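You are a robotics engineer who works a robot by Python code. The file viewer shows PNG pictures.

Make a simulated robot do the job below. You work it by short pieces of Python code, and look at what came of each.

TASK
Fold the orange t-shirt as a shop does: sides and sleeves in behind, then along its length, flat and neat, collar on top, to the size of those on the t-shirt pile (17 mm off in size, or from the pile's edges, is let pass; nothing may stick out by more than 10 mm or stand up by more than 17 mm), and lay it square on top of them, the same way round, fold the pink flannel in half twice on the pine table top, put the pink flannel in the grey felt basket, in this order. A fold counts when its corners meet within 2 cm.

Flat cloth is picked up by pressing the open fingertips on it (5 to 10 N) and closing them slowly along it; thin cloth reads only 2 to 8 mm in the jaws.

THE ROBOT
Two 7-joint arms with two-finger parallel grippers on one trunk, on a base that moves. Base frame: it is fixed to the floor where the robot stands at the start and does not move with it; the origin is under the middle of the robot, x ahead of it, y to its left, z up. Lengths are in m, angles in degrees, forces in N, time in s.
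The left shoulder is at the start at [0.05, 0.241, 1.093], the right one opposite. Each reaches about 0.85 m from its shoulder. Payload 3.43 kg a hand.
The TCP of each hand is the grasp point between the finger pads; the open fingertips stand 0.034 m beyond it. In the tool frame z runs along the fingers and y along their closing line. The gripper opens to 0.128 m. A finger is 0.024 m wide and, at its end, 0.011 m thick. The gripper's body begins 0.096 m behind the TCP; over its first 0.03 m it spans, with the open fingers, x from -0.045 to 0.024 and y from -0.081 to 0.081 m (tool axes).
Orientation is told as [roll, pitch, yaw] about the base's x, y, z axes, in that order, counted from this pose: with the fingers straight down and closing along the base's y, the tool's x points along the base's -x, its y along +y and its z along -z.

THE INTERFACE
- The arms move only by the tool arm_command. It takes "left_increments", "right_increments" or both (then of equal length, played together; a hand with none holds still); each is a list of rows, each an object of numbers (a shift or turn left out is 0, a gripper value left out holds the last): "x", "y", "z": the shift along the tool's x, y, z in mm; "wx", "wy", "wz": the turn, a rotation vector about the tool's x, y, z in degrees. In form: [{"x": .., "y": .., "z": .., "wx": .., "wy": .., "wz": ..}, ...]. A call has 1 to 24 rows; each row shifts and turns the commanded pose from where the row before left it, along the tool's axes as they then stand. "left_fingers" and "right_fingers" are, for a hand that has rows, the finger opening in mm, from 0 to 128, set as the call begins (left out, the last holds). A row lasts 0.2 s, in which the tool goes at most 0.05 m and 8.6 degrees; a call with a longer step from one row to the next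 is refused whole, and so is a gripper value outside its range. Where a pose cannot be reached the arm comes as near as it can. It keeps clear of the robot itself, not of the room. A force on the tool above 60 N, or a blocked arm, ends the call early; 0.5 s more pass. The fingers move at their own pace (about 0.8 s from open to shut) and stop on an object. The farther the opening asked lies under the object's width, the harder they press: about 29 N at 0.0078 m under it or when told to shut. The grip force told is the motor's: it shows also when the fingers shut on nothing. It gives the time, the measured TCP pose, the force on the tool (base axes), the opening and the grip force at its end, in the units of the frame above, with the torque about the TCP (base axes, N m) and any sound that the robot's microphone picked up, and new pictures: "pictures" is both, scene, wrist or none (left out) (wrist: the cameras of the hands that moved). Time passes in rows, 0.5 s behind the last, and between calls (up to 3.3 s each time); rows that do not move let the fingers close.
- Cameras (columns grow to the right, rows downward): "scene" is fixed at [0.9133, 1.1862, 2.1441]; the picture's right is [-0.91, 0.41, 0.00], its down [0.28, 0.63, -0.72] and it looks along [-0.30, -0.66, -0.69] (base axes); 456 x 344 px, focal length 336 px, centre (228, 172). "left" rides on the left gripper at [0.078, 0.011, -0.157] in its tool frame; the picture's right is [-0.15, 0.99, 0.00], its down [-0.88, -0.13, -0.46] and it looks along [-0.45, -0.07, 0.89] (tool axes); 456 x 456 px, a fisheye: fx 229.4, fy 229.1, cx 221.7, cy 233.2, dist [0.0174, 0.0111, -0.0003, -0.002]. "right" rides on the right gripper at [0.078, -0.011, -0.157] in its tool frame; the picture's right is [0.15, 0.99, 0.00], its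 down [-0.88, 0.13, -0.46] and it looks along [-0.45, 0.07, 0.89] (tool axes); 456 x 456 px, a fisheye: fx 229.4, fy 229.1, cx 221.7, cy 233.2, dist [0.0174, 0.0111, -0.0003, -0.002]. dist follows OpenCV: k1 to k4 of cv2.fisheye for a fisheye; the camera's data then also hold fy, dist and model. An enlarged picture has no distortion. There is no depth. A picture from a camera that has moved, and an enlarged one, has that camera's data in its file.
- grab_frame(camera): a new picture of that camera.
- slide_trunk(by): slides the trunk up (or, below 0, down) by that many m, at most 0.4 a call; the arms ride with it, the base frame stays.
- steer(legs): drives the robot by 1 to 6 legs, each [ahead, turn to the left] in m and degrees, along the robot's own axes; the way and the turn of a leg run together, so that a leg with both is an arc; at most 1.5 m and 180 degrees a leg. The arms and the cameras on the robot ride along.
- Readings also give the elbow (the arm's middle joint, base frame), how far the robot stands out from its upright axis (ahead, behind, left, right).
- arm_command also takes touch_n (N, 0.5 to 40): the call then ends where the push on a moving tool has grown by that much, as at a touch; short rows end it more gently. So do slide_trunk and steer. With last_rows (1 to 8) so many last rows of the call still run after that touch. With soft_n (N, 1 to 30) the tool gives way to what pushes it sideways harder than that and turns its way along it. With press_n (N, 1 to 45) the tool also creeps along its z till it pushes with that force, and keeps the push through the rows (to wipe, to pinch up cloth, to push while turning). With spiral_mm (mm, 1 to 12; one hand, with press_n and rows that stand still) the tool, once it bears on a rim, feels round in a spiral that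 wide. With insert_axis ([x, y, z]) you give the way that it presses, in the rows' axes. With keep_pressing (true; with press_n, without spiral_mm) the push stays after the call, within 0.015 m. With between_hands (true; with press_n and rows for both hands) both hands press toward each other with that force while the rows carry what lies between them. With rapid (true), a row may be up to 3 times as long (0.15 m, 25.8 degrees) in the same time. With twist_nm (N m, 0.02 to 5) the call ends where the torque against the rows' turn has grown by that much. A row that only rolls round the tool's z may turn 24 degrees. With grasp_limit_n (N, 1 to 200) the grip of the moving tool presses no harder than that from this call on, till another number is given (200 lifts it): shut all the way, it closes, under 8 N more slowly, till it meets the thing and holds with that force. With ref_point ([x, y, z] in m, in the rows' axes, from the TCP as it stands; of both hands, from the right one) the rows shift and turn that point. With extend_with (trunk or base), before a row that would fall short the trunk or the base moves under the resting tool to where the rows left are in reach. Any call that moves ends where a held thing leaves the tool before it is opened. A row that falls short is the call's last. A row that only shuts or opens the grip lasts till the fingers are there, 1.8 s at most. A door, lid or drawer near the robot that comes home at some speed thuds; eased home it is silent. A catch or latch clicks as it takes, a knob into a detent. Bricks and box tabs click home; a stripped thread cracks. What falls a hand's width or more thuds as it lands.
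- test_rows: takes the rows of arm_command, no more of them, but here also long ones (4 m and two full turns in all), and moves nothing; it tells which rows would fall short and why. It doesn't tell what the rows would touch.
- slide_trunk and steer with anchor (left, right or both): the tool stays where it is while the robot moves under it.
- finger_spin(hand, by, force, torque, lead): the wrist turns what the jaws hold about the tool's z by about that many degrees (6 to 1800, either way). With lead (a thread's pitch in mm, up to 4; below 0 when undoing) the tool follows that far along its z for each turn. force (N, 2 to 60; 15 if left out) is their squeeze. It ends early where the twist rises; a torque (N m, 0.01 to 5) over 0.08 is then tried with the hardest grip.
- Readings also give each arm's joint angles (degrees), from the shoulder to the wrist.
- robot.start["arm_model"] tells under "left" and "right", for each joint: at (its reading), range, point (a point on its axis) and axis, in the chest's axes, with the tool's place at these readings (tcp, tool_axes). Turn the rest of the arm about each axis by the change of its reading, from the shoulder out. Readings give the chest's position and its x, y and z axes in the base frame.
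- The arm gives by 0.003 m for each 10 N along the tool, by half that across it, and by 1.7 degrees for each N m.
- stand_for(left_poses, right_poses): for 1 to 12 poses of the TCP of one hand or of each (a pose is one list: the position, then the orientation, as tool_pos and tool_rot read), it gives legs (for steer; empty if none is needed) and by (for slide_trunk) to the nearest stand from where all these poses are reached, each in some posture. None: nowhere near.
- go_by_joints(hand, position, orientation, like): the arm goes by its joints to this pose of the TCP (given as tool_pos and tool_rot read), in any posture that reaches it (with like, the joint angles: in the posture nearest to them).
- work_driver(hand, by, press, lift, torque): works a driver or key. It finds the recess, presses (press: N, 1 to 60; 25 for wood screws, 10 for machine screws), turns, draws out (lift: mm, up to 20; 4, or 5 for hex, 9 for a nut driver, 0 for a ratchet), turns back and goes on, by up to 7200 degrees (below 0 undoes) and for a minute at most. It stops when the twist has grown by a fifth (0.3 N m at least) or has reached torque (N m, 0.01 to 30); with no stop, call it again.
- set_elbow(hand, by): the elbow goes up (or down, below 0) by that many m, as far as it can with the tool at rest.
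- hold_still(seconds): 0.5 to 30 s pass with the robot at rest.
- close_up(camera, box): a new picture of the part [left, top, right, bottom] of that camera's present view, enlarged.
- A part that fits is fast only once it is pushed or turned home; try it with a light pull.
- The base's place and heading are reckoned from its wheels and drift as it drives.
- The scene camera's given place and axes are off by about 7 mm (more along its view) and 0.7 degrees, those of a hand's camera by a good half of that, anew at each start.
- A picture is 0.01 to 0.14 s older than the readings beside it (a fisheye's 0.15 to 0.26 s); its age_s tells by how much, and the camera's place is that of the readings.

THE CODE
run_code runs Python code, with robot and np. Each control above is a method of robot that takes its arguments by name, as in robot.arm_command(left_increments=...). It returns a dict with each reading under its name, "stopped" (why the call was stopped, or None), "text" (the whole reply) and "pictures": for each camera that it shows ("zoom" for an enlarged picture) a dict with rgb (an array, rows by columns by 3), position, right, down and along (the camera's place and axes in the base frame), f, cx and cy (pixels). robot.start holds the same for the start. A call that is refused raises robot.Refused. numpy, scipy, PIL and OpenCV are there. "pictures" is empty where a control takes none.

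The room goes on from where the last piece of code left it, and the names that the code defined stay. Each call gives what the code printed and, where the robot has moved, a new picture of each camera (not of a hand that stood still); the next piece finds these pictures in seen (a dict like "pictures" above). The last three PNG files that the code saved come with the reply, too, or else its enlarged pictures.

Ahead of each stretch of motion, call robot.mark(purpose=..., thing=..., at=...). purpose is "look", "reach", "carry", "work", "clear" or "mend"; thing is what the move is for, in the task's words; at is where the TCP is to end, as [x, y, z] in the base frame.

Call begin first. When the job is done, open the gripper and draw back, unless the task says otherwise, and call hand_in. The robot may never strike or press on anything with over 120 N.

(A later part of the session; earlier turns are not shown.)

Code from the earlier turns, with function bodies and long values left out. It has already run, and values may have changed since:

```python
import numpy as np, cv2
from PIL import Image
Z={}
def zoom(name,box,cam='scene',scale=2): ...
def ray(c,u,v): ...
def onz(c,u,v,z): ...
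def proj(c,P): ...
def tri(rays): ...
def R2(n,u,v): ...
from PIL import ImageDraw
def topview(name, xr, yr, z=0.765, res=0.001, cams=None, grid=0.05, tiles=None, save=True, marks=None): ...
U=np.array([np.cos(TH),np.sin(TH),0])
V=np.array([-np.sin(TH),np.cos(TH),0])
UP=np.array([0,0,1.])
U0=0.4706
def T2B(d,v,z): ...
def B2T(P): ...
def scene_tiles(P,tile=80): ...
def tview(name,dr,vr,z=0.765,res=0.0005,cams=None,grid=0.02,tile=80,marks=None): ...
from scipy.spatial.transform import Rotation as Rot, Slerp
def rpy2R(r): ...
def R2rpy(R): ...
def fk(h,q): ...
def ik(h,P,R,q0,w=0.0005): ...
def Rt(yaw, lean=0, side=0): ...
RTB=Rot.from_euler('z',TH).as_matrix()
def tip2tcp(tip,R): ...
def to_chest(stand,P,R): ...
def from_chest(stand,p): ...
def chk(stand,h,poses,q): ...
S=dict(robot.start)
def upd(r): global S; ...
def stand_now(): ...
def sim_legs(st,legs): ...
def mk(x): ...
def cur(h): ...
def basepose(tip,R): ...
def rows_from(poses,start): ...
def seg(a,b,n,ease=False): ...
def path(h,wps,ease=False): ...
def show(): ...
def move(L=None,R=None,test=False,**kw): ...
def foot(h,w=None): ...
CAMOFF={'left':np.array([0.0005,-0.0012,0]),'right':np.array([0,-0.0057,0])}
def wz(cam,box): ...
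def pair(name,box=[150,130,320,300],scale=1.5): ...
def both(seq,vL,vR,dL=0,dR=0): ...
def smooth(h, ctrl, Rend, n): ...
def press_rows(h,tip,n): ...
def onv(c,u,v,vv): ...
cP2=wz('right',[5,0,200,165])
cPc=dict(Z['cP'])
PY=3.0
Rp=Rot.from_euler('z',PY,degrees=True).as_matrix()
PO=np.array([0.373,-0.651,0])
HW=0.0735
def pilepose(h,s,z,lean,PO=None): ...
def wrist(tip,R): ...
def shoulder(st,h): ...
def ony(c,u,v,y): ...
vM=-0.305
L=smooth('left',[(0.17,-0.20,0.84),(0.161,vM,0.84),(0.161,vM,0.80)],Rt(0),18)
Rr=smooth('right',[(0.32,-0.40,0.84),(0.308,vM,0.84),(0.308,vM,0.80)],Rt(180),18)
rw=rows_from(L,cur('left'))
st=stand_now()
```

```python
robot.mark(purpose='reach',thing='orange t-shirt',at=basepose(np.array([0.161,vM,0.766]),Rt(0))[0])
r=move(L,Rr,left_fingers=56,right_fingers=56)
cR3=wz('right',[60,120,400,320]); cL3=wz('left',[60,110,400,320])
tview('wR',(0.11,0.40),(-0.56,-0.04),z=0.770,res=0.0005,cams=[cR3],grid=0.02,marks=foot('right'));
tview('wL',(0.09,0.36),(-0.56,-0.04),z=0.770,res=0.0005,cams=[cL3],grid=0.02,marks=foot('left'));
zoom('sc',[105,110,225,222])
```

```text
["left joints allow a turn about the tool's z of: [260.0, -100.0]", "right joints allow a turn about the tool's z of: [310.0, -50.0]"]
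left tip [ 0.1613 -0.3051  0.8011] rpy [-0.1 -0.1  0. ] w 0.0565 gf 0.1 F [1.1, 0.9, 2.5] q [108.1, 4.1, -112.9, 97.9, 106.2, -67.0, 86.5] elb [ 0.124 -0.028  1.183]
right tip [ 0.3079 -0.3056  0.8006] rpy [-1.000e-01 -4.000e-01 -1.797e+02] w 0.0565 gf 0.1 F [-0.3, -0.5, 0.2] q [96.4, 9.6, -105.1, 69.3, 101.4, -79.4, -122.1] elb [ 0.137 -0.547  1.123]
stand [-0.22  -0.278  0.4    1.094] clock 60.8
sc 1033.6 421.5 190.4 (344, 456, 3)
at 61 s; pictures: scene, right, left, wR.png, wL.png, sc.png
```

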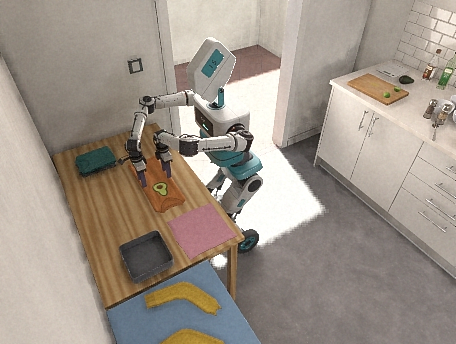

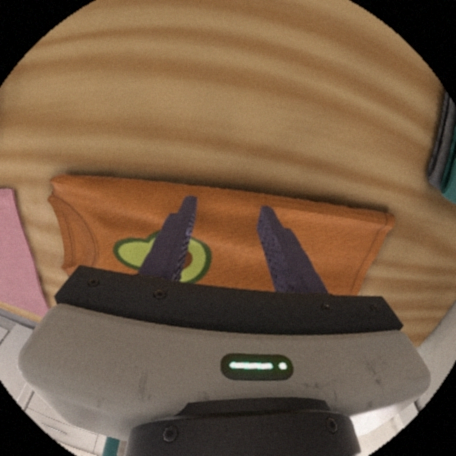

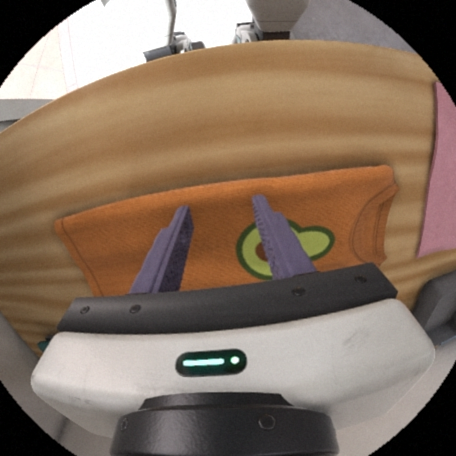

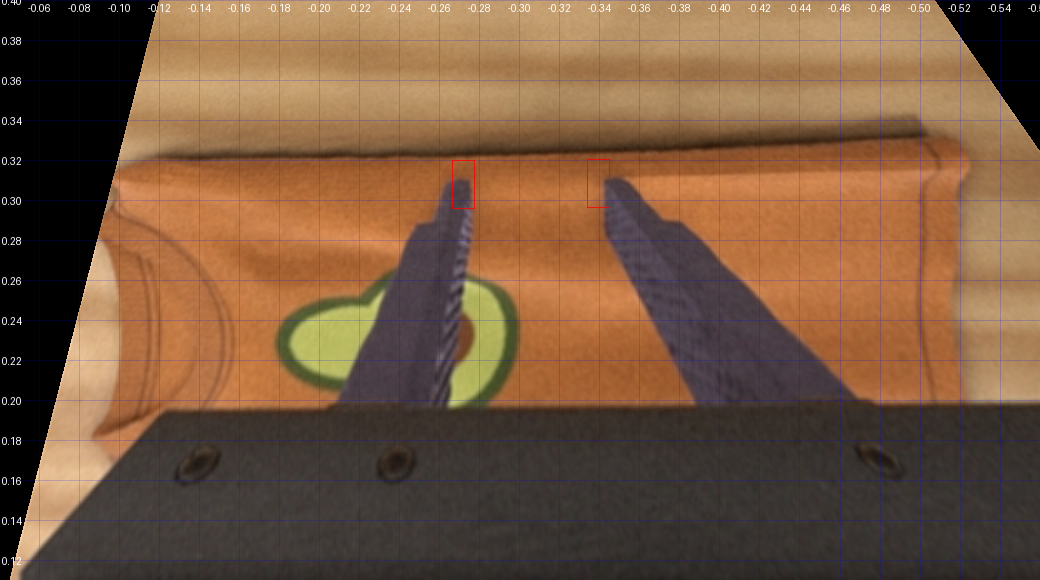

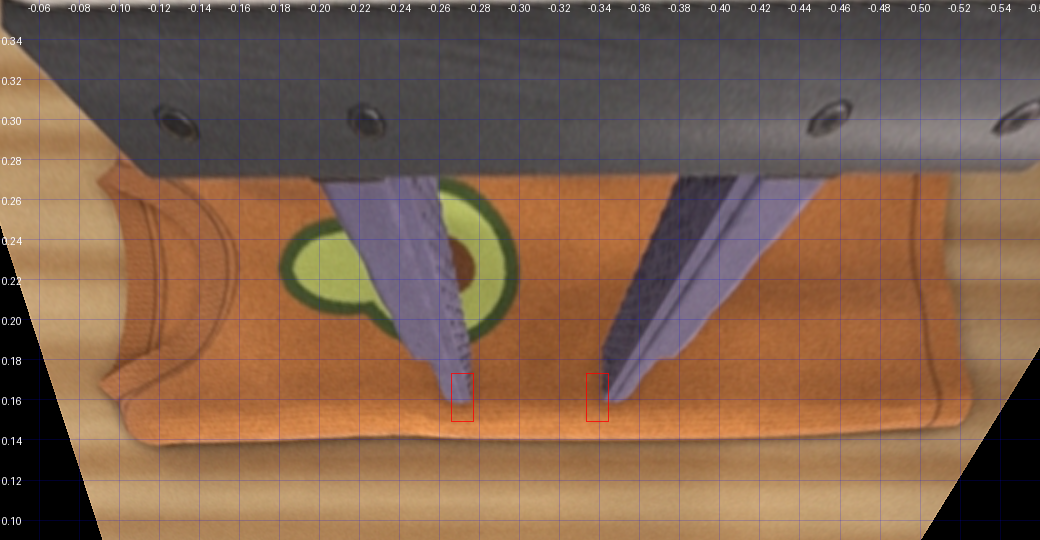

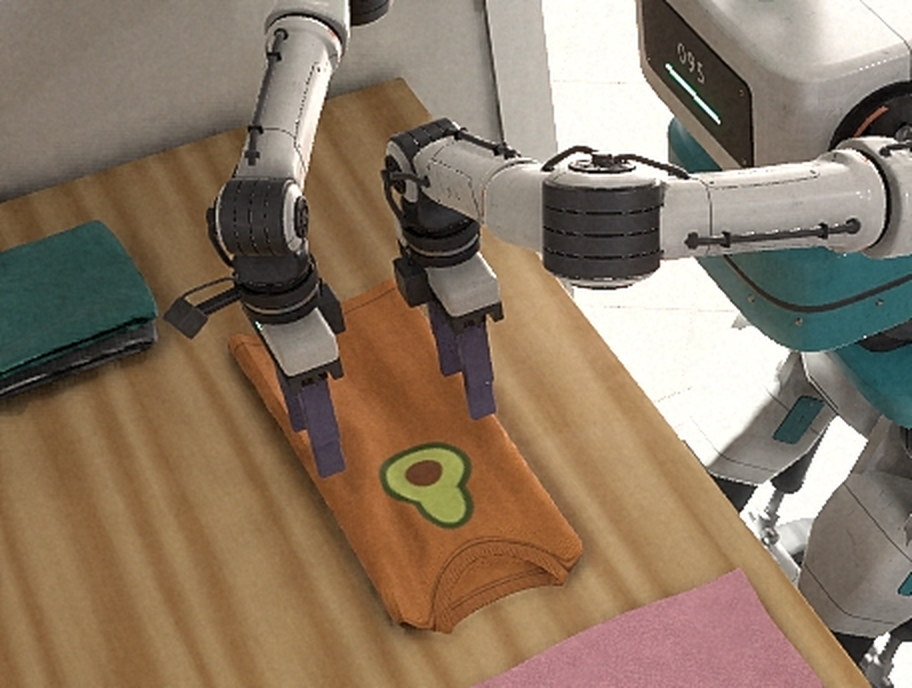

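```python
L=path('left',[((0.159,-0.307,0.773),Rt(0.7),3)]); Rr=path('right',[((0.307,-0.305,0.773),Rt(180.7),3)])
r=move(L,Rr)
r=upd(robot.arm_command(left_increments=press_rows('left',(0.159,-0.307,0.768),10),right_increments=press_rows('right',(0.307,-0.305,0.768),10),press_n=8)); print(r['stopped']); show()
fl,fr=S['left_contact_force'][2],S['right_contact_force'][2]
if min(fl,fr)>5:
    robot.mark(purpose='work',thing='orange t-shirt',at=S['left_tool_pos'])
    z0=[dict(x=0)]*10
    r=upd(robot.arm_command(left_increments=z0,right_increments=z0,press_n=8,left_fingers=0,right_fingers=0,grasp_limit_n=7.5)); print(r['stopped']); show()
pair('p10',[165,150,295,280])
zoom('sc',[110,135,205,222])
```

```text
["left joints allow a turn about the tool's z of: [260.0, -100.0]", "right joints allow a turn about the tool's z of: [310.0, -50.0]"]
left tip [ 0.1585 -0.3065  0.7734] rpy [0.2 0.4 0.5] w 0.0565 gf 0.1 F [1.3, 2.0, 3.3] q [105.0, 2.8, -114.9, 96.9, 103.8, -65.2, 87.9] elb [ 0.129 -0.034  1.166]
right tip [ 0.3071 -0.3054  0.773 ] rpy [ 2.000e-01  1.000e-01 -1.793e+02] w 0.0565 gf 0.0 F [-0.9, -0.3, 1.3] q [93.7, 9.3, -106.1, 69.3, 98.9, -77.0, -121.8] elb [ 0.138 -0.545  1.108]
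stand [-0.22  -0.278  0.4    1.094] clock 61.9
None
left tip [ 0.1593 -0.3068  0.7647] rpy [0.2 0.2 0.5] w 0.0565 gf 0.0 F [0.6, -0.2, 8.0] q [104.0, 2.4, -115.5, 96.4, 102.7, -64.5, 88.1] elb [ 0.13  -0.036  1.16 ]
right tip [ 0.3064 -0.3048  0.7641] rpy [ 2.000e-01  1.000e-01 -1.793e+02] w 0.0563 gf 0.2 F [-0.3, -0.5, 8.1] q [92.6, 9.0, -106.2, 69.0, 98.2, -76.3, -121.8] elb [ 0.138 -0.544  1.102]
stand [-0.22  -0.278  0.4    1.094] clock 64.0
None
left tip [ 0.1594 -0.3076  0.7643] rpy [-0.4  0.1  0.7] w 0.0083 gf 4.9 F [-0.3, 1.6, 9.9] q [103.8, 2.8, -115.3, 96.8, 102.2, -64.2, 88.4] elb [ 0.131 -0.034  1.159]
right tip [ 0.3064 -0.3042  0.765 ] rpy [ 1.000e-01  4.000e-01 -1.793e+02] w 0.011 gf 5.4 F [1.0, -0.6, 5.5] q [92.6, 9.3, -105.9, 69.5, 97.6, -76.3, -121.4] elb [ 0.138 -0.545  1.102]
stand [-0.22  -0.278  0.4    1.094] clock 70.5
sc 1330.6 506.8 146.3 (344, 456, 3)
at 70 s; pictures: scene, right, left, p10.png, sc.png
```

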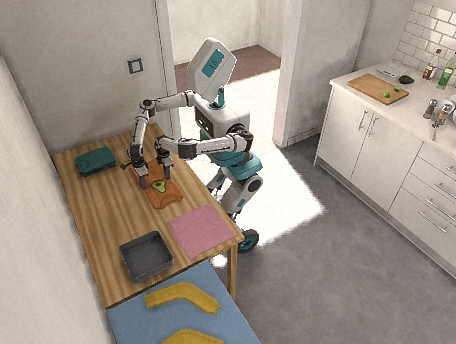

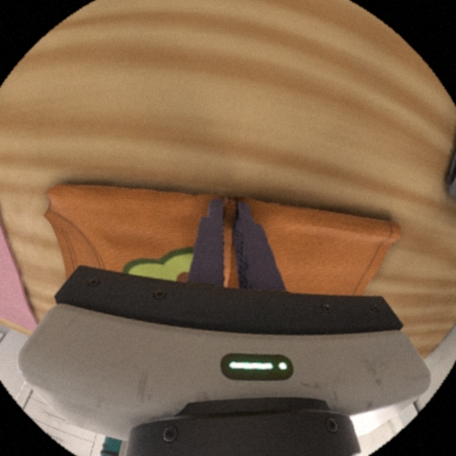

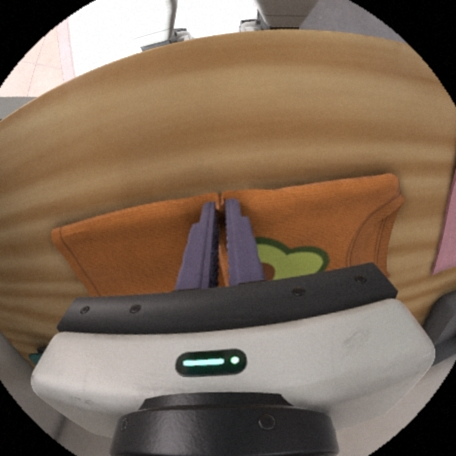

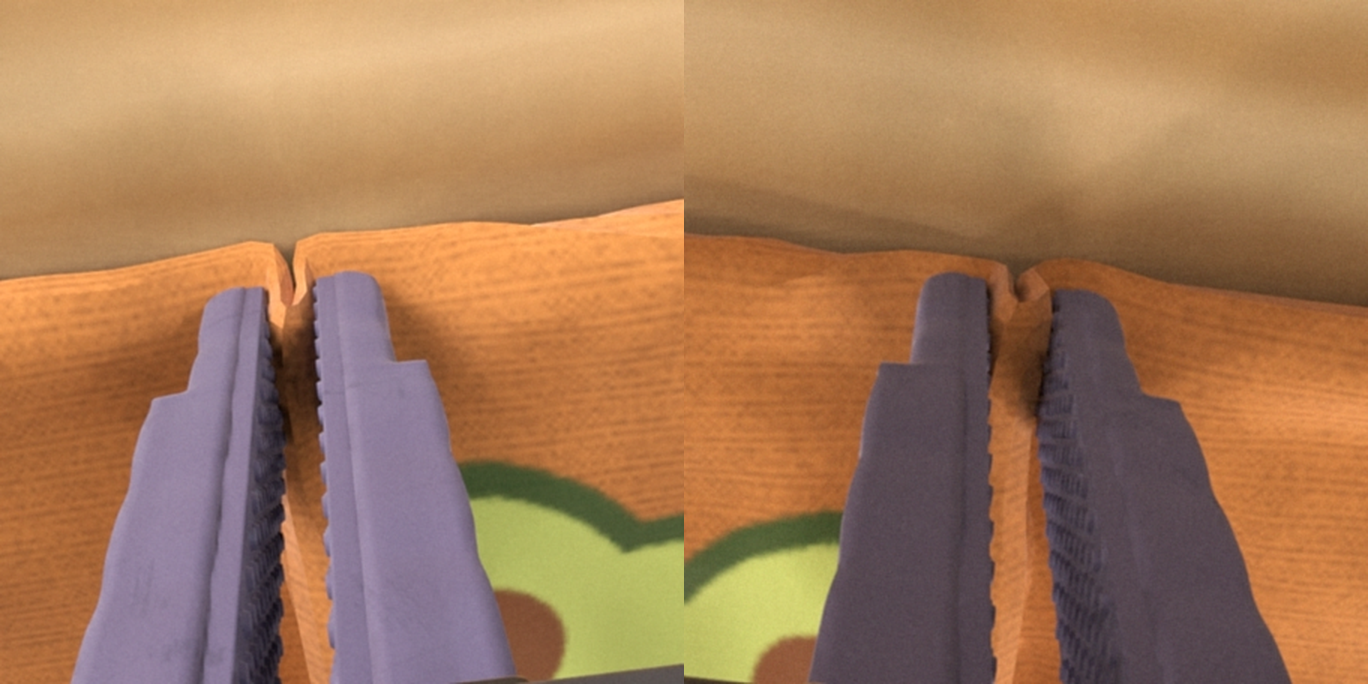

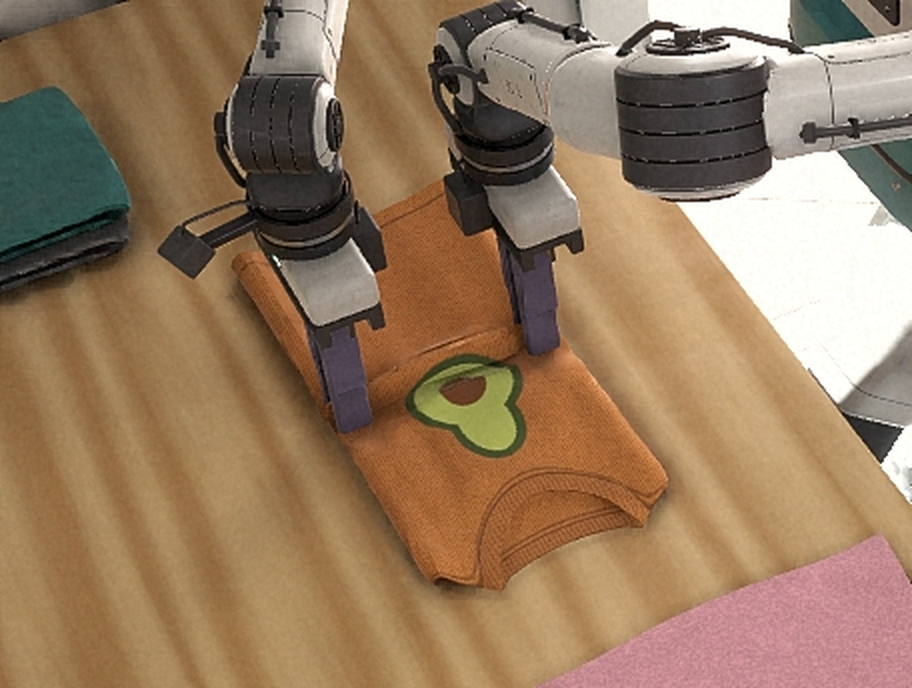

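```python
tl,Rl=cur('left'); tr,Rr_=cur('right')
tl0=np.array([0.159,-0.307,0.7645]); tr0=np.array([0.307,-0.305,0.7645])
zs=[0.0,0.001,0.005,0.012,0.022,0.035,0.05,0.066,0.082,0.098,0.114,0.13,0.145,0.157,0.165]
L=[(tl0+[0,0,z],Rt(0.7)) for z in zs]; Rr=[(tr0+[0,0,z],Rt(180.7)) for z in zs]
move(L,Rr,test=True)
robot.mark(purpose='carry',thing='orange t-shirt',at=basepose(*pilepose('left',0.015,0.815,45))[0])
r=move(L,Rr,grasp_limit_n=25,left_fingers=0,right_fingers=0)
pair('p11',[130,110,330,310])
zoom('sc',[110,125,205,222])
```

```text
every row is in reach
["left joints allow a turn about the tool's z of: [260.0, -120.0]", "right joints allow a turn about the tool's z of: [310.0, -50.0]"]
left tip [ 0.1597 -0.3072  0.9262] rpy [0.4 0.1 0.7] w 0.0061 gf 26.3 F [1.6, 0.1, 0.9] q [118.0, 6.4, -101.7, 94.2, 117.5, -81.1, 83.0] elb [ 0.103 -0.017  1.236]
right tip [ 0.3081 -0.3055  0.9257] rpy [ 1.000e-01 -3.000e-01 -1.793e+02] w 0.0068 gf 23.1 F [0.5, 0.2, -1.0] q [105.9, 9.2, -96.8, 65.8, 106.2, -92.9, -124.3] elb [ 0.127 -0.544  1.176]
stand [-0.22  -0.278  0.4    1.094] clock 73.9
sc 1193.4 478.0 166.7 (344, 456, 3)
at 74 s; pictures: scene, right, left, p11.png, sc.png
```

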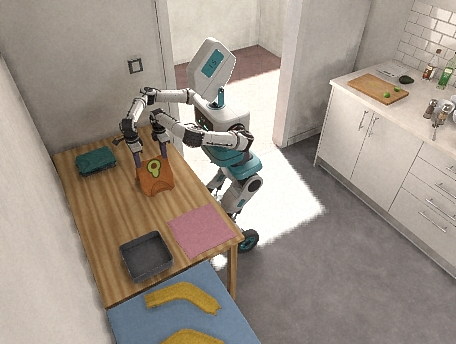

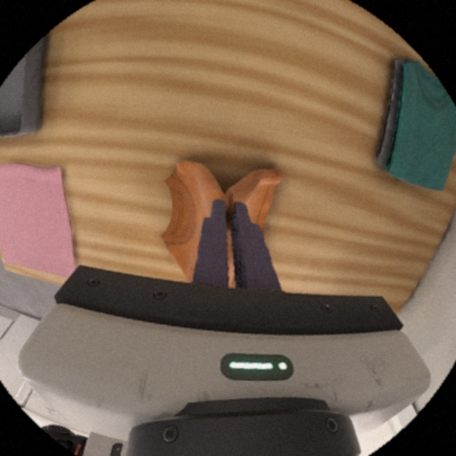

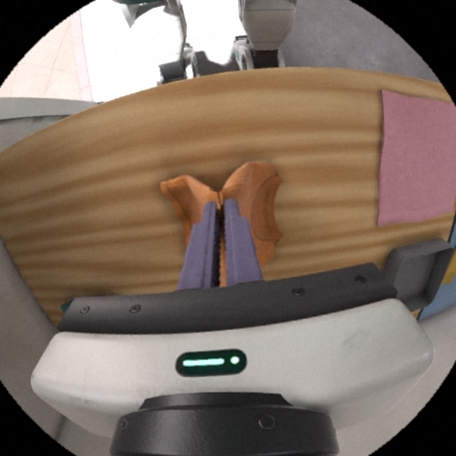

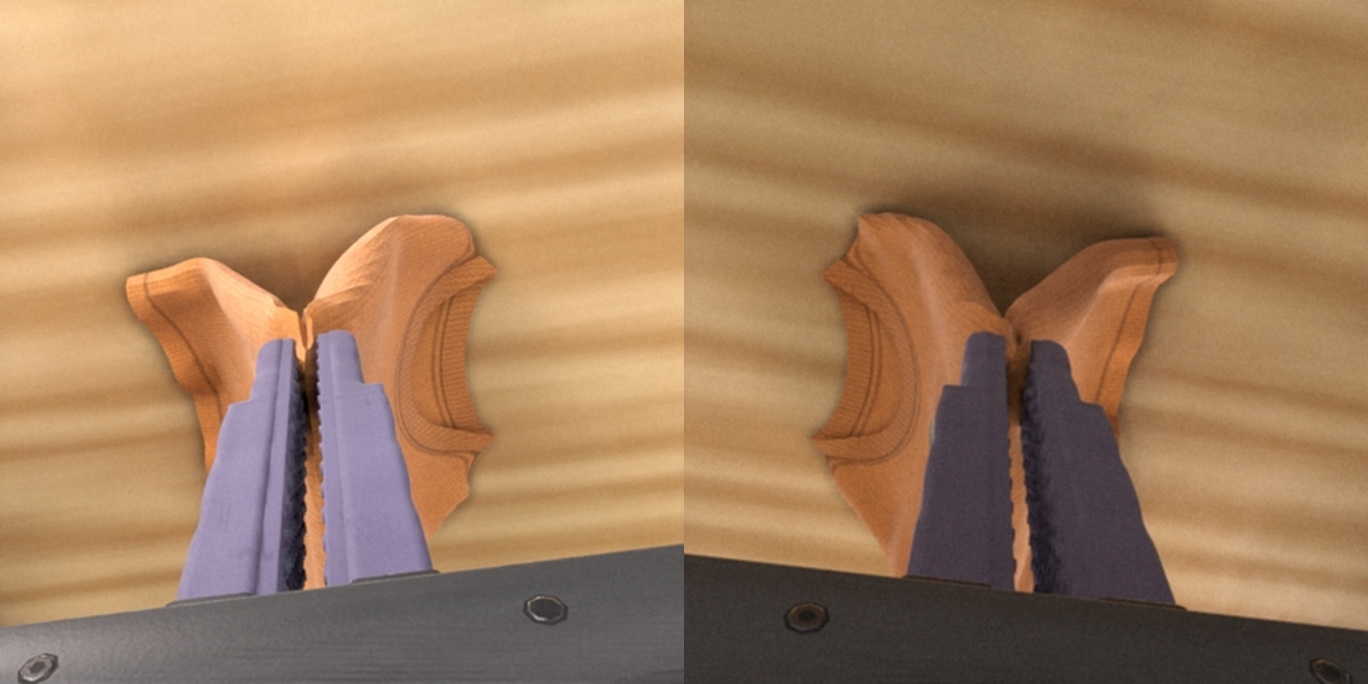

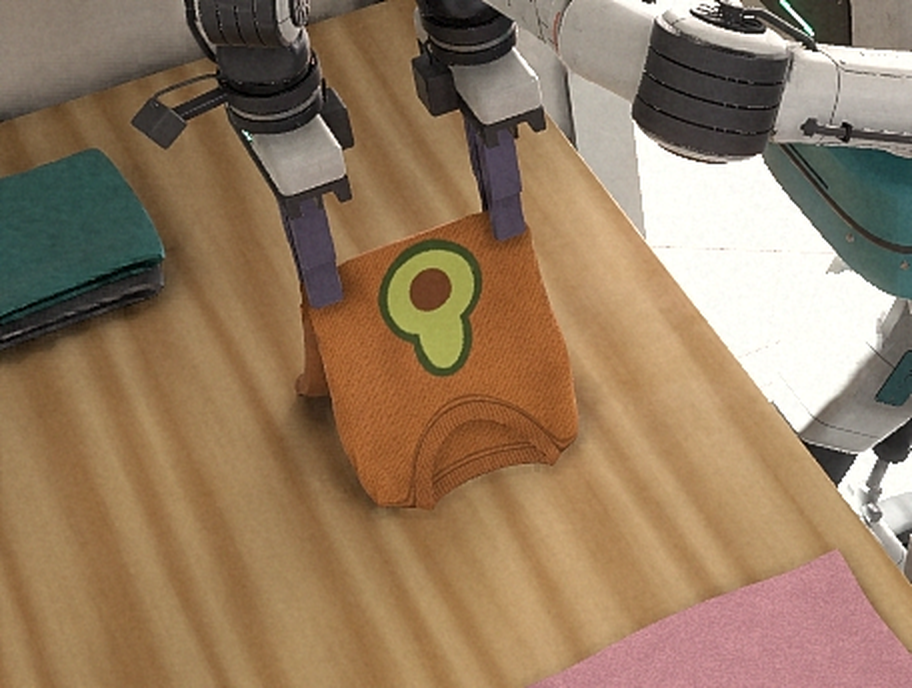

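```python
r=upd(robot.slide_trunk(by=0.10)); print(r['stopped']); show()
pair('p12',[160,130,300,270])
zoom('sc',[110,115,205,212])
```

```text
None
left tip [ 0.1594 -0.3072  1.025 ] rpy [0.5 0.1 0.7] w 0.0061 gf 26.7 F [0.2, -0.6, 1.9] q [117.9, 6.3, -101.8, 94.3, 117.4, -81.0, 83.1] elb [ 0.103 -0.017  1.335]
right tip [ 0.3083 -0.3056  1.0246] rpy [   0.2   -0.3 -179.3] w 0.0068 gf 22.9 F [0.0, 0.1, 0.6] q [106.4, 9.1, -97.9, 65.8, 107.1, -92.3, -124.5] elb [ 0.128 -0.543  1.279]
stand [-0.22  -0.278  0.4    1.194] clock 76.0
sc 1193.4 478.0 202.1 (344, 456, 3)
at 77 s; pictures: scene, right, left, p12.png, sc.png
```

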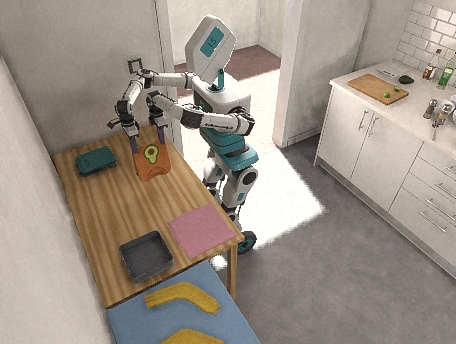

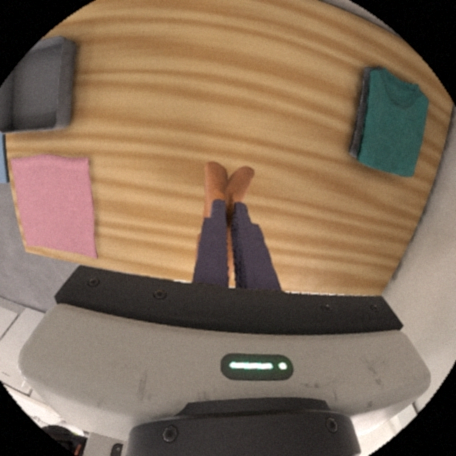

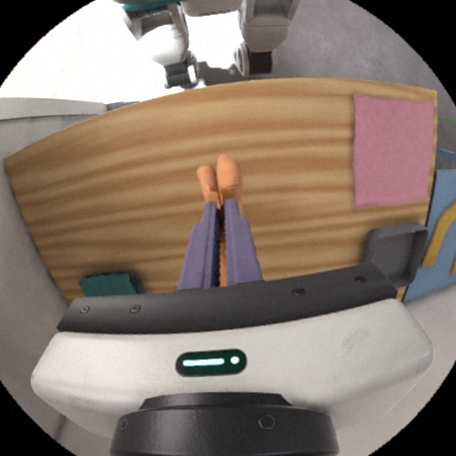

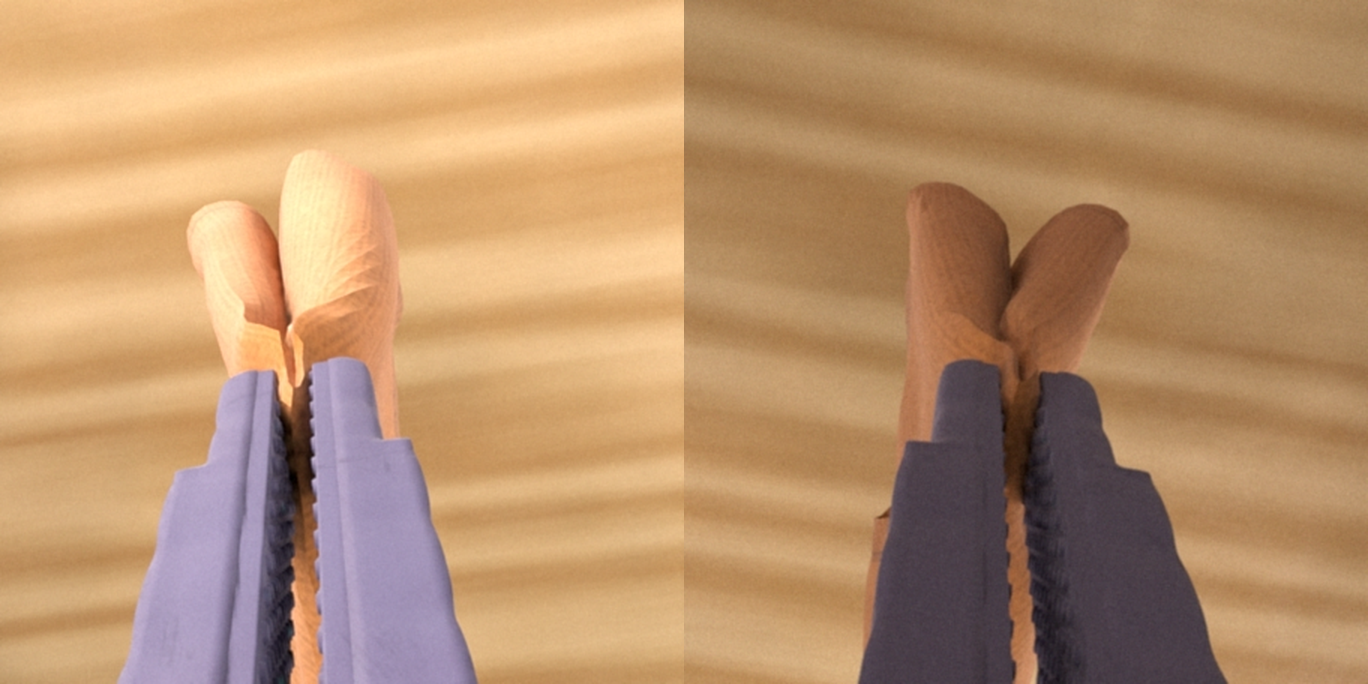

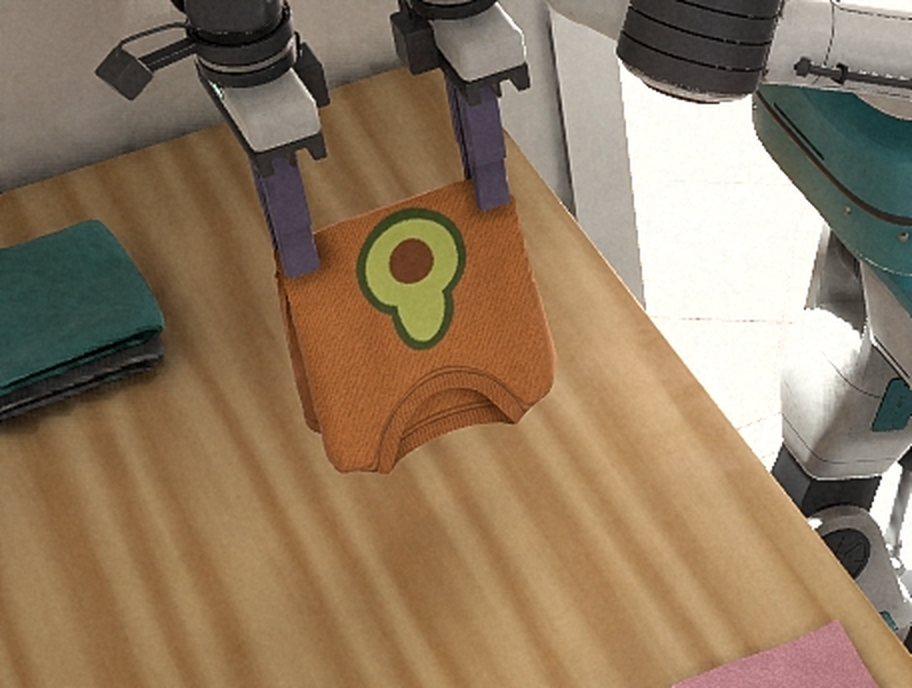

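```python
def vview(name,dr,zr,vv,cams,res=0.0004,grid=0.02):
    ds=np.arange(dr[1]-res/2,dr[0],-res); zs=np.arange(zr[1]-res/2,zr[0],-res)
    Zg,D=np.meshgrid(zs,ds,indexing='ij')
    P=(D.ravel()[:,None]+U0)*U+vv*V+UP*Zg.ravel()[:,None]
    c=cams[0]; uv=proj(c,P).astype(np.float32)-0.5
    out=cv2.remap(c['rgb'],uv[:,0].reshape(D.shape),uv[:,1].reshape(D.shape),cv2.INTER_CUBIC)
    im=Image.fromarray(out); d=ImageDraw.Draw(im,'RGBA')
    for g in np.arange(np.ceil(zr[0]/grid)*grid,zr[1],grid):
        v=(zr[1]-g)/res; d.line([0,v,im.width,v],fill=(0,0,255,45)); d.text((2,v-5),'%.2f'%g,fill=(255,255,255,255))
    for g in np.arange(np.ceil(dr[0]/grid)*grid,dr[1],grid):
        u=(dr[1]-g)/res; d.line([u,0,u,im.height],fill=(0,0,255,45)); d.text((u-12,2),'%.2f'%g,fill=(255,255,255,255))
    im.save(name+'.png')
b=wz('scene',[125,130,180,186])
vview('vv',(0.09,0.38),(0.77,1.08),-0.293,[b])
for zz in(0.84,0.87):
    print(zz,'near collar',B2T(onz(Z['p12left'],310/1.5,150/1.5,zz)),'near hem',B2T(onz(Z['p12left'],220/1.5,200/1.5,zz)))
    print(zz,'far collar',B2T(onz(Z['p12right'],(940-684)/1.5,182/1.5,zz)),'far hem',B2T(onz(Z['p12right'],(1085-684)/1.5,203/1.5,zz)))
```

```text
0.84 near collar [ 0.13096708 -0.3003949   0.84      ] near hem [ 0.1434899  -0.33475142  0.84      ]
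0.84 far collar [ 0.32234911 -0.28275989  0.84      ] far hem [ 0.32339075 -0.3354682   0.84      ]
0.87 near collar [ 0.12703569 -0.30043325  0.87      ] near hem [ 0.13856092 -0.33205285  0.87      ]
0.87 far collar [ 0.32746716 -0.28313026  0.87      ] far hem [ 0.32842573 -0.33163513  0.87      ]
at 77 s; pictures: vv.png
```

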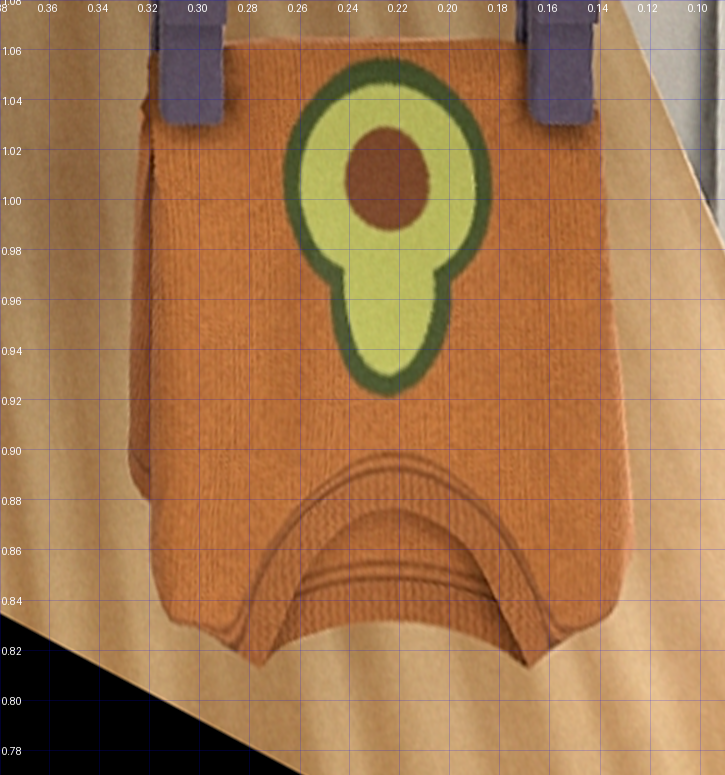

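```python
def widths(tag,zz=0.855):
    out={}
    for h in['left','right']:
        c=wz(h,[160,120,300,260]); Z[tag+h]=c
    Image.fromarray(np.hstack([cv2.resize(Z[tag+h]['rgb'],(684,684),interpolation=cv2.INTER_CUBIC) for h in['left','right']])).save(tag+'.png')
tl,Rl=cur('left'); tr,Rr_=cur('right')
cl=tl-Rl[:,2]*0.015; cr=tr-Rr_[:,2]*0.015
L=[];Rr=[]
for a in[1,2.5,4.5,6.3,7.5,8]:
    A=Rt(0.7,a);B=Rt(180.7,-a)
    L.append((cl+A[:,2]*0.015,A)); Rr.append((cr+B[:,2]*0.015,B))
move(L,Rr,test=True)
r=move(L,Rr)
widths('p13')
b=wz('scene',[125,130,180,186])
vview('vv',(0.09,0.38),(0.77,1.08),-0.293,[b])
```

```text
every row is in reach
["left joints allow a turn about the tool's z of: [260.0, -110.0]", "right joints allow a turn about the tool's z of: [320.0, -40.0]"]
left tip [ 0.1615 -0.3079  1.0267] rpy [-0.3 -7.8  1. ] w 0.0061 gf 26.6 F [-0.4, -0.3, 0.7] q [121.3, 7.0, -102.4, 101.6, 111.5, -76.7, 90.2] elb [ 0.094 -0.013  1.351]
right tip [ 0.3063 -0.3055  1.0256] rpy [  -0.3   -8.2 -179.4] w 0.0068 gf 23.0 F [-1.4, 0.7, -0.3] q [103.9, 4.1, -96.7, 52.3, 110.8, -99.4, -131.6] elb [ 0.132 -0.516  1.267]
stand [-0.22  -0.278  0.4    1.194] clock 78.3
at 79 s; pictures: scene, right, left, p13.png, vv.png
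```

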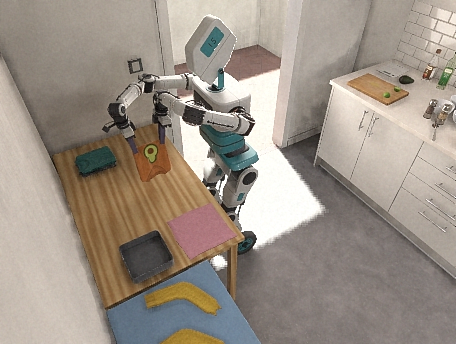

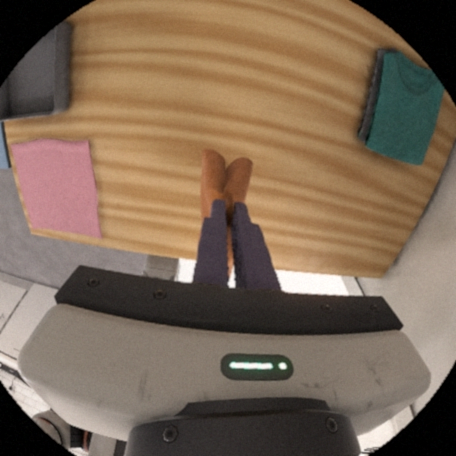

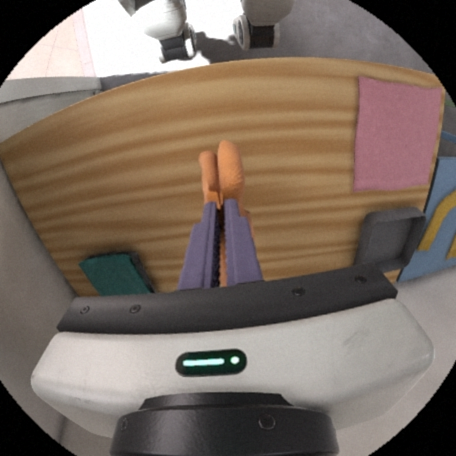

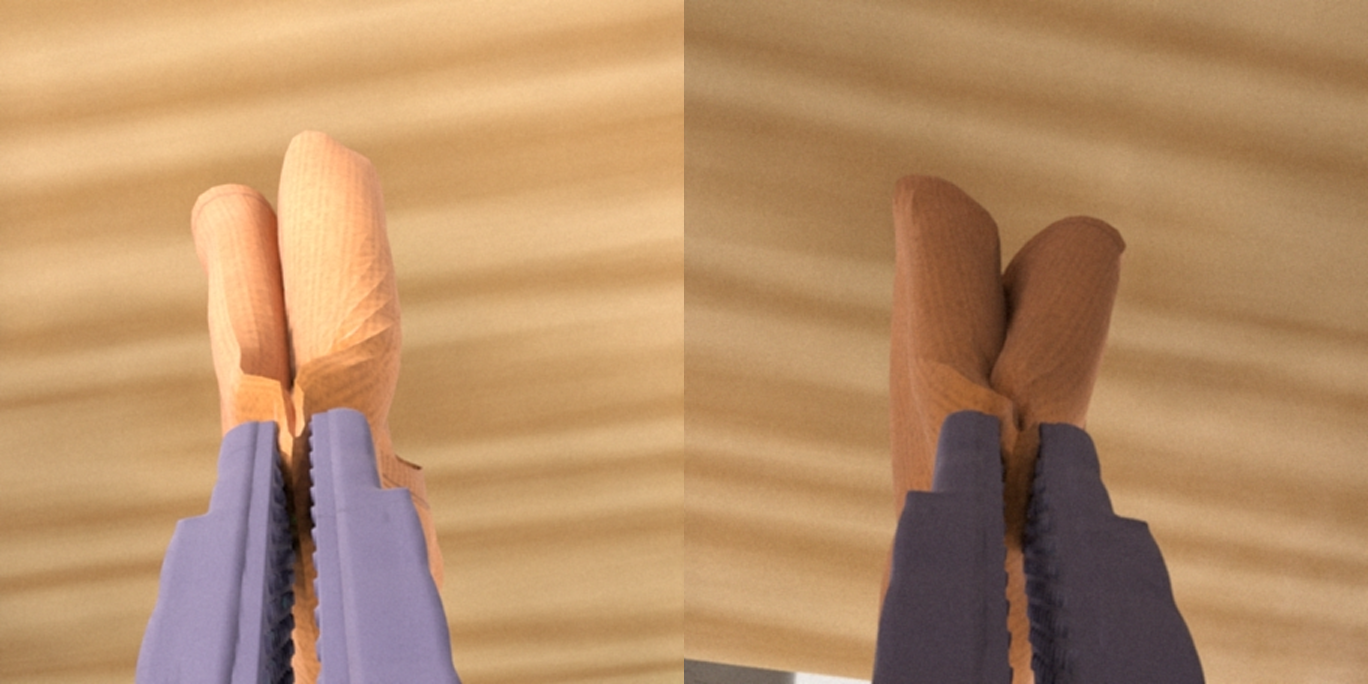

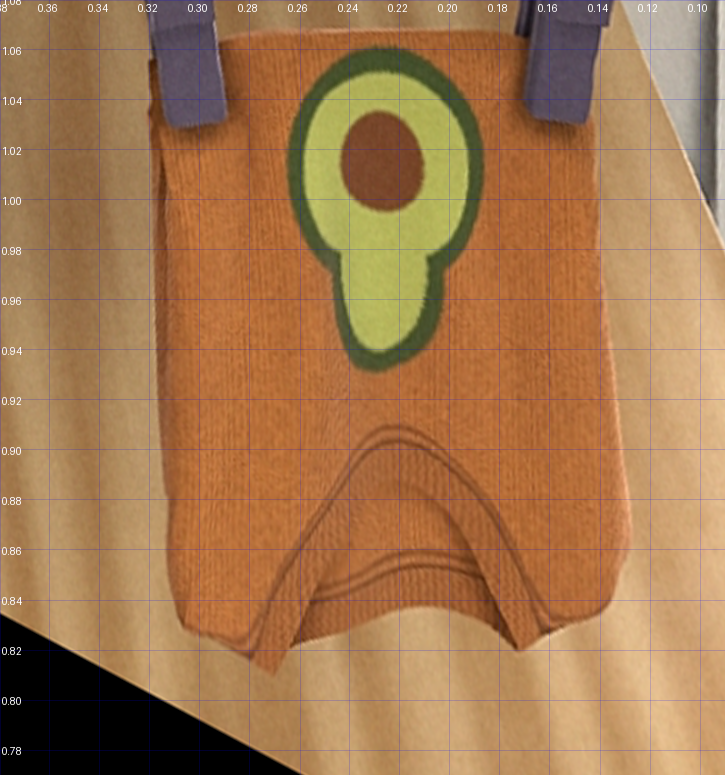

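```python
for zz in(0.84,0.86):
    print(zz,'near collar',B2T(onz(Z['p13left'],310/1.5,131/1.5,zz)),'near hem',B2T(onz(Z['p13left'],230/1.5,185/1.5,zz)))
    print(zz,'far collar',B2T(onz(Z['p13right'],(915-684)/1.5,176/1.5,zz)),'far hem',B2T(onz(Z['p13right'],(1080-684)/1.5,216/1.5,zz)))
print(tri([ray(Z['p13left'],310/1.5,131/1.5),ray(Z['p12left'],310/1.5,150/1.5)]))
a=wz('left',[195,130,265,215]); b=wz('right',[190,135,265,220]); 
Image.fromarray(np.hstack([cv2.resize(a['rgb'],(700,700),interpolation=cv2.INTER_CUBIC),cv2.resize(b['rgb'],(700,700),interpolation=cv2.INTER_CUBIC)])).save('hem.png')
import os; print(os.cpu_count())
try:
    import numba; print('numba',numba.__version__)
except Exception as e: print(e)
```

```text
0.84 near collar [ 0.13456208 -0.29982051  0.84      ] near hem [ 0.1485444  -0.32999364  0.84      ]
0.84 far collar [ 0.31422862 -0.27010598  0.84      ] far hem [ 0.31005173 -0.33004496  0.84      ]
0.86 near collar [ 0.13039547 -0.29980803  0.86      ] near hem [ 0.14361172 -0.32832801  0.86      ]
0.86 far collar [ 0.31949465 -0.27110799  0.86      ] far hem [ 0.31554743 -0.32775117  0.86      ]
(array([ 0.62725083, -0.2264067 ,  0.88629921]), [np.float64(0.00033133587023454847), np.float64(0.00033133587023454066)])
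2
No module named 'numba'
at 79 s; pictures: hem.png
```

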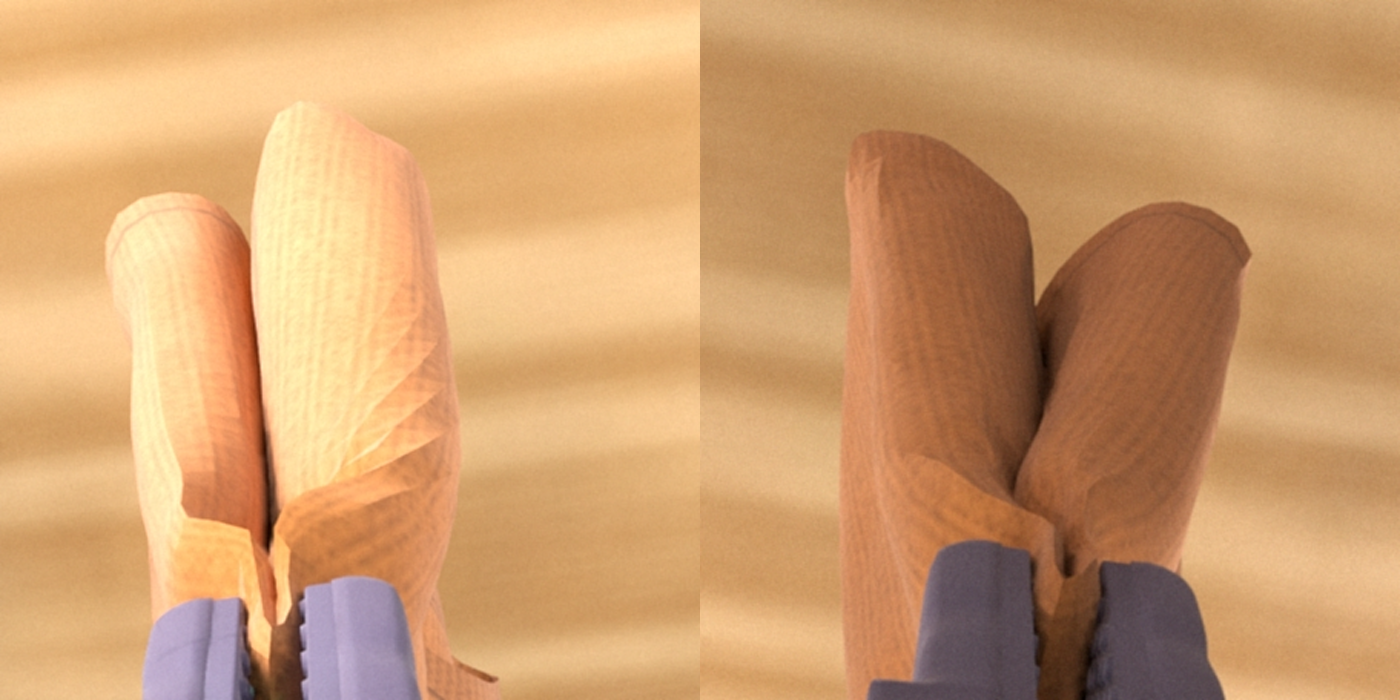

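```python
def pairpose(h,mid,yaw,lean,splay,hw=0.0745):
    # mid: middle between the fingertips; yaw 0: left hand at +v, collar face toward +d
    sg=1 if h=='left' else -1
    Rz=Rot.from_euler('z',yaw,degrees=True).as_matrix()
    Rl=Rot.from_euler('y',-lean,degrees=True).as_matrix()
    R=Rz@Rl@Rt(-90*sg,0,-sg*splay)
    return np.array(mid)+Rz@np.array([0,sg*(hw-0.015*np.sin(np.radians(splay))),0]),R
print(cur('left'),pairpose('left',(0.234,-0.3067,1.026),90.7,0,8))
def pmid(s,z): return PO+Rp@np.array([s,0,z])
def simseq(st,seq,verbose=True):
    for h in['left','right']:
        q=np.array(S[h+'_joint angles'])
        for k,(mid,yaw,lean,sp) in enumerate(seq):
            t,R=pairpose(h,mid,yaw,lean,sp); p,r=to_chest(st,tip2tcp(t,R),R); q,e,ea,pts=ik(h,p,r,q)
            if k%3==2 or k==len(seq)-1: print(h,k,np.round(t,3),'%.0f %.0f err %.3f %.1f'%(yaw,lean,e,ea),np.round(q),'elb',np.round(from_chest(st,pts[3]),3))
stB=(-0.16,-0.318,-25,1.194)
m0=from_chest(stB,to_chest(stand_now(),np.array([0.234,-0.3067,1.026]),np.eye(3))[0]); print(m0)
seq=[]
for i in range(1,19):
    s=i/18; seq.append((m0*(1-s)+pmid(0.2,1.04)*s,65.3+(3-65.3)*min(1,s*1.3),72*s,8-5*s))
for i in range(1,13):
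    s=i/12; seq.append((pmid(0.2,1.0)*(1-s)+pmid(0.015,0.815)*s,3,72-32*s,3))
simseq(stB,seq)
```

```text
(array([ 0.16148174, -0.30790851,  1.02671504]), array([[-0.99059694, -0.01674167,  0.13578442],
       [-0.01729093,  0.99984639, -0.00286664],
       [-0.13571557, -0.00518752, -0.99073426]])) (array([ 0.161593  , -0.30758466,  1.026     ]), array([[-9.90194165e-01, -1.22170008e-02,  1.39162714e-01],
       [-1.20981058e-02,  9.99925370e-01,  1.70027789e-03],
       [-1.39173101e-01, -3.09026362e-17, -9.90268069e-01]]))
[ 0.23821388 -0.53854324  1.026     ]
left 2 [ 0.237 -0.511  1.028] 52 12 err 0.000 0.0 [ 120.    2. -106.   89.  109.  -86.   67.] elb [ 0.231 -0.243  1.343]
left 5 [ 0.305 -0.515  1.031] 38 24 err 0.000 0.0 [ 119.   -3. -111.   79.  102.  -90.   47.] elb [ 0.222 -0.266  1.336]
left 8 [ 0.375 -0.523  1.033] 25 36 err 0.000 0.0 [ 118.   -5. -117.   76.   92.  -86.   33.] elb [ 0.219 -0.276  1.331]
left 11 [ 0.447 -0.535  1.035] 11 48 err 0.000 0.0 [ 117.   -4. -124.   76.   79.  -77.   25.] elb [ 0.224 -0.273  1.325]
left 14 [ 0.513 -0.55   1.038] 3 60 err 0.000 0.0 [ 114.   -5. -132.   73.   65.  -69.   25.] elb [ 0.228 -0.28   1.307]
left 17 [ 0.569 -0.567  1.04 ] 3 72 err 0.000 0.0 [ 105.  -12. -139.   57.   55.  -67.   26.] elb [ 0.221 -0.314  1.259]
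left 20 [ 0.523 -0.569  0.954] 3 64 err 0.000 0.0 [ 100.  -13. -138.   60.   57.  -68.   31.] elb [ 0.222 -0.32   1.233]
left 23 [ 0.476 -0.572  0.907] 3 56 err 0.000 0.0 [  99.  -13. -135.   64.   61.  -68.   32.] elb [ 0.222 -0.321  1.225]
left 26 [ 0.43  -0.574  0.861] 3 48 err 0.000 0.0 [  96.  -13. -133.   66.   64.  -68.   32.] elb [ 0.222 -0.323  1.212]
left 29 [ 0.384 -0.577  0.815] 3 40 err 0.000 0.0 [  92.  -13. -131.   67.   67.  -66.   32.] elb [ 0.221 -0.325  1.193]
right 2 [ 0.351 -0.6    1.028] 52 12 err 0.000 0.0 [ 101.    8.  -94.   46.  113.  -92. -129.] elb [ 0.048 -0.709  1.253]
right 5 [ 0.395 -0.63   1.031] 38 24 err 0.000 0.0 [  99.   15.  -91.   48.  113.  -79. -123.] elb [ 0.03  -0.741  1.239]
right 8 [ 0.436 -0.656  1.033] 25 36 err 0.000 0.0 [  96.   23.  -90.   57.  110.  -62. -111.] elb [ 0.005 -0.773  1.224]
right 11 [ 0.476 -0.678  1.035] 11 48 err 0.000 0.0 [ 94.  27. -94.  66.  98. -42. -92.] elb [-0.012 -0.791  1.214]
right 14 [ 0.521 -0.697  1.038] 3 60 err 0.000 0.0 [ 92.  26. -98.  66.  79. -25. -70.] elb [-0.005 -0.785  1.2  ]
right 17 [ 0.577 -0.714  1.04 ] 3 72 err 0.000 0.0 [ 83.  18. -91.  48.  88. -12. -90.] elb [ 0.023 -0.752  1.158]
right 20 [ 0.53  -0.717  0.954] 3 64 err 0.000 0.0 [ 78.  24. -93.  58.  71. -15. -74.] elb [-0.003 -0.775  1.135]
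right 23 [ 0.484 -0.719  0.907] 3 56 err 0.000 0.0 [ 77.  29. -94.  67.  67. -21. -69.] elb [-0.026 -0.795  1.131]
right 26 [ 0.438 -0.721  0.861] 3 48 err 0.000 0.0 [ 77.  33. -97.  72.  68. -27. -67.] elb [-0.042 -0.807  1.129]
right 29 [ 0.392 -0.724  0.815] 3 40 err 0.000 0.0 [ 76.  35. -99.  76.  70. -31. -68.] elb [-0.055 -0.814  1.125]
at 79 s; pictures: none, as the robot has not moved
```

```python
def rel(stB,pose):
    t,R=pose; p,r=to_chest(stB,t,R); st=stand_now()
    return from_chest(st,p),Rot.from_euler('z',st[2],degrees=True).as_matrix()@r
for stB in [(-0.16,-0.318,-25,1.194),(-0.17,-0.33,-25,1.194),(-0.16,-0.31,-28,1.194)]:
    m0=from_chest(stB,to_chest(stand_now(),np.array([0.234,-0.3067,1.026]),np.eye(3))[0]); y0=90.3+stB[2]
    seq=[]
    for i in range(1,13):
        s=i/12; seq.append((m0*(1-s)+pmid(0.215,1.04)*s,y0+(3-y0)*min(1,s*1.3),72*s,8-5*s))
    for i in range(0,10):
        s=i/9; seq.append((pmid(0.215,1.0)*(1-s)+pmid(0.015,0.815)*s,3,72-37*s,3))
    move([rel(stB,pairpose('left',*q)) for q in seq],[rel(stB,pairpose('right',*q)) for q in seq],test=True)
```

```text
every row is in reach
every row is in reach
every row is in reach
at 79 s; pictures: scene
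```

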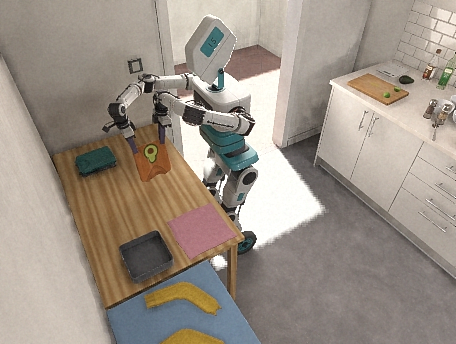

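```python
robot.mark(purpose='carry',thing='orange t-shirt',at=basepose(*pilepose('left',0.015,0.815,40))[0])
r=upd(robot.steer(legs=[[0,-31],[0.069,3.5]])); print(r['stopped'],S['stands out']); show()
zoom('sc',[70,95,190,200])
```

```text
stopped in leg 2: the robot was blocked (the scanner: something stands in the base's way); the commanded pose is now the measured one [0.66, 0.28, 0.32, 0.31]
left tip [ 0.1493 -0.5039  1.0259] rpy [ -0.4  -7.7 -26.6] w 0.0059 gf 25.4 F [1.3, 0.3, -0.9] q [121.1, 7.2, -102.4, 101.8, 111.4, -76.7, 89.9] elb [ 0.225 -0.211  1.35 ]
right tip [ 0.2795 -0.5688  1.0257] rpy [ -0.3  -8.  153.1] w 0.0067 gf 26.1 F [-0.8, 0.6, -0.2] q [104.0, 4.3, -96.6, 52.6, 110.6, -99.2, -131.2] elb [ 0.027 -0.677  1.267]
stand [ -0.178  -0.299 -27.      1.194] clock 84.0
sc 1102.5 549.1 252.3 (344, 456, 3)
at 84 s; pictures: scene, right, left, sc.png
```

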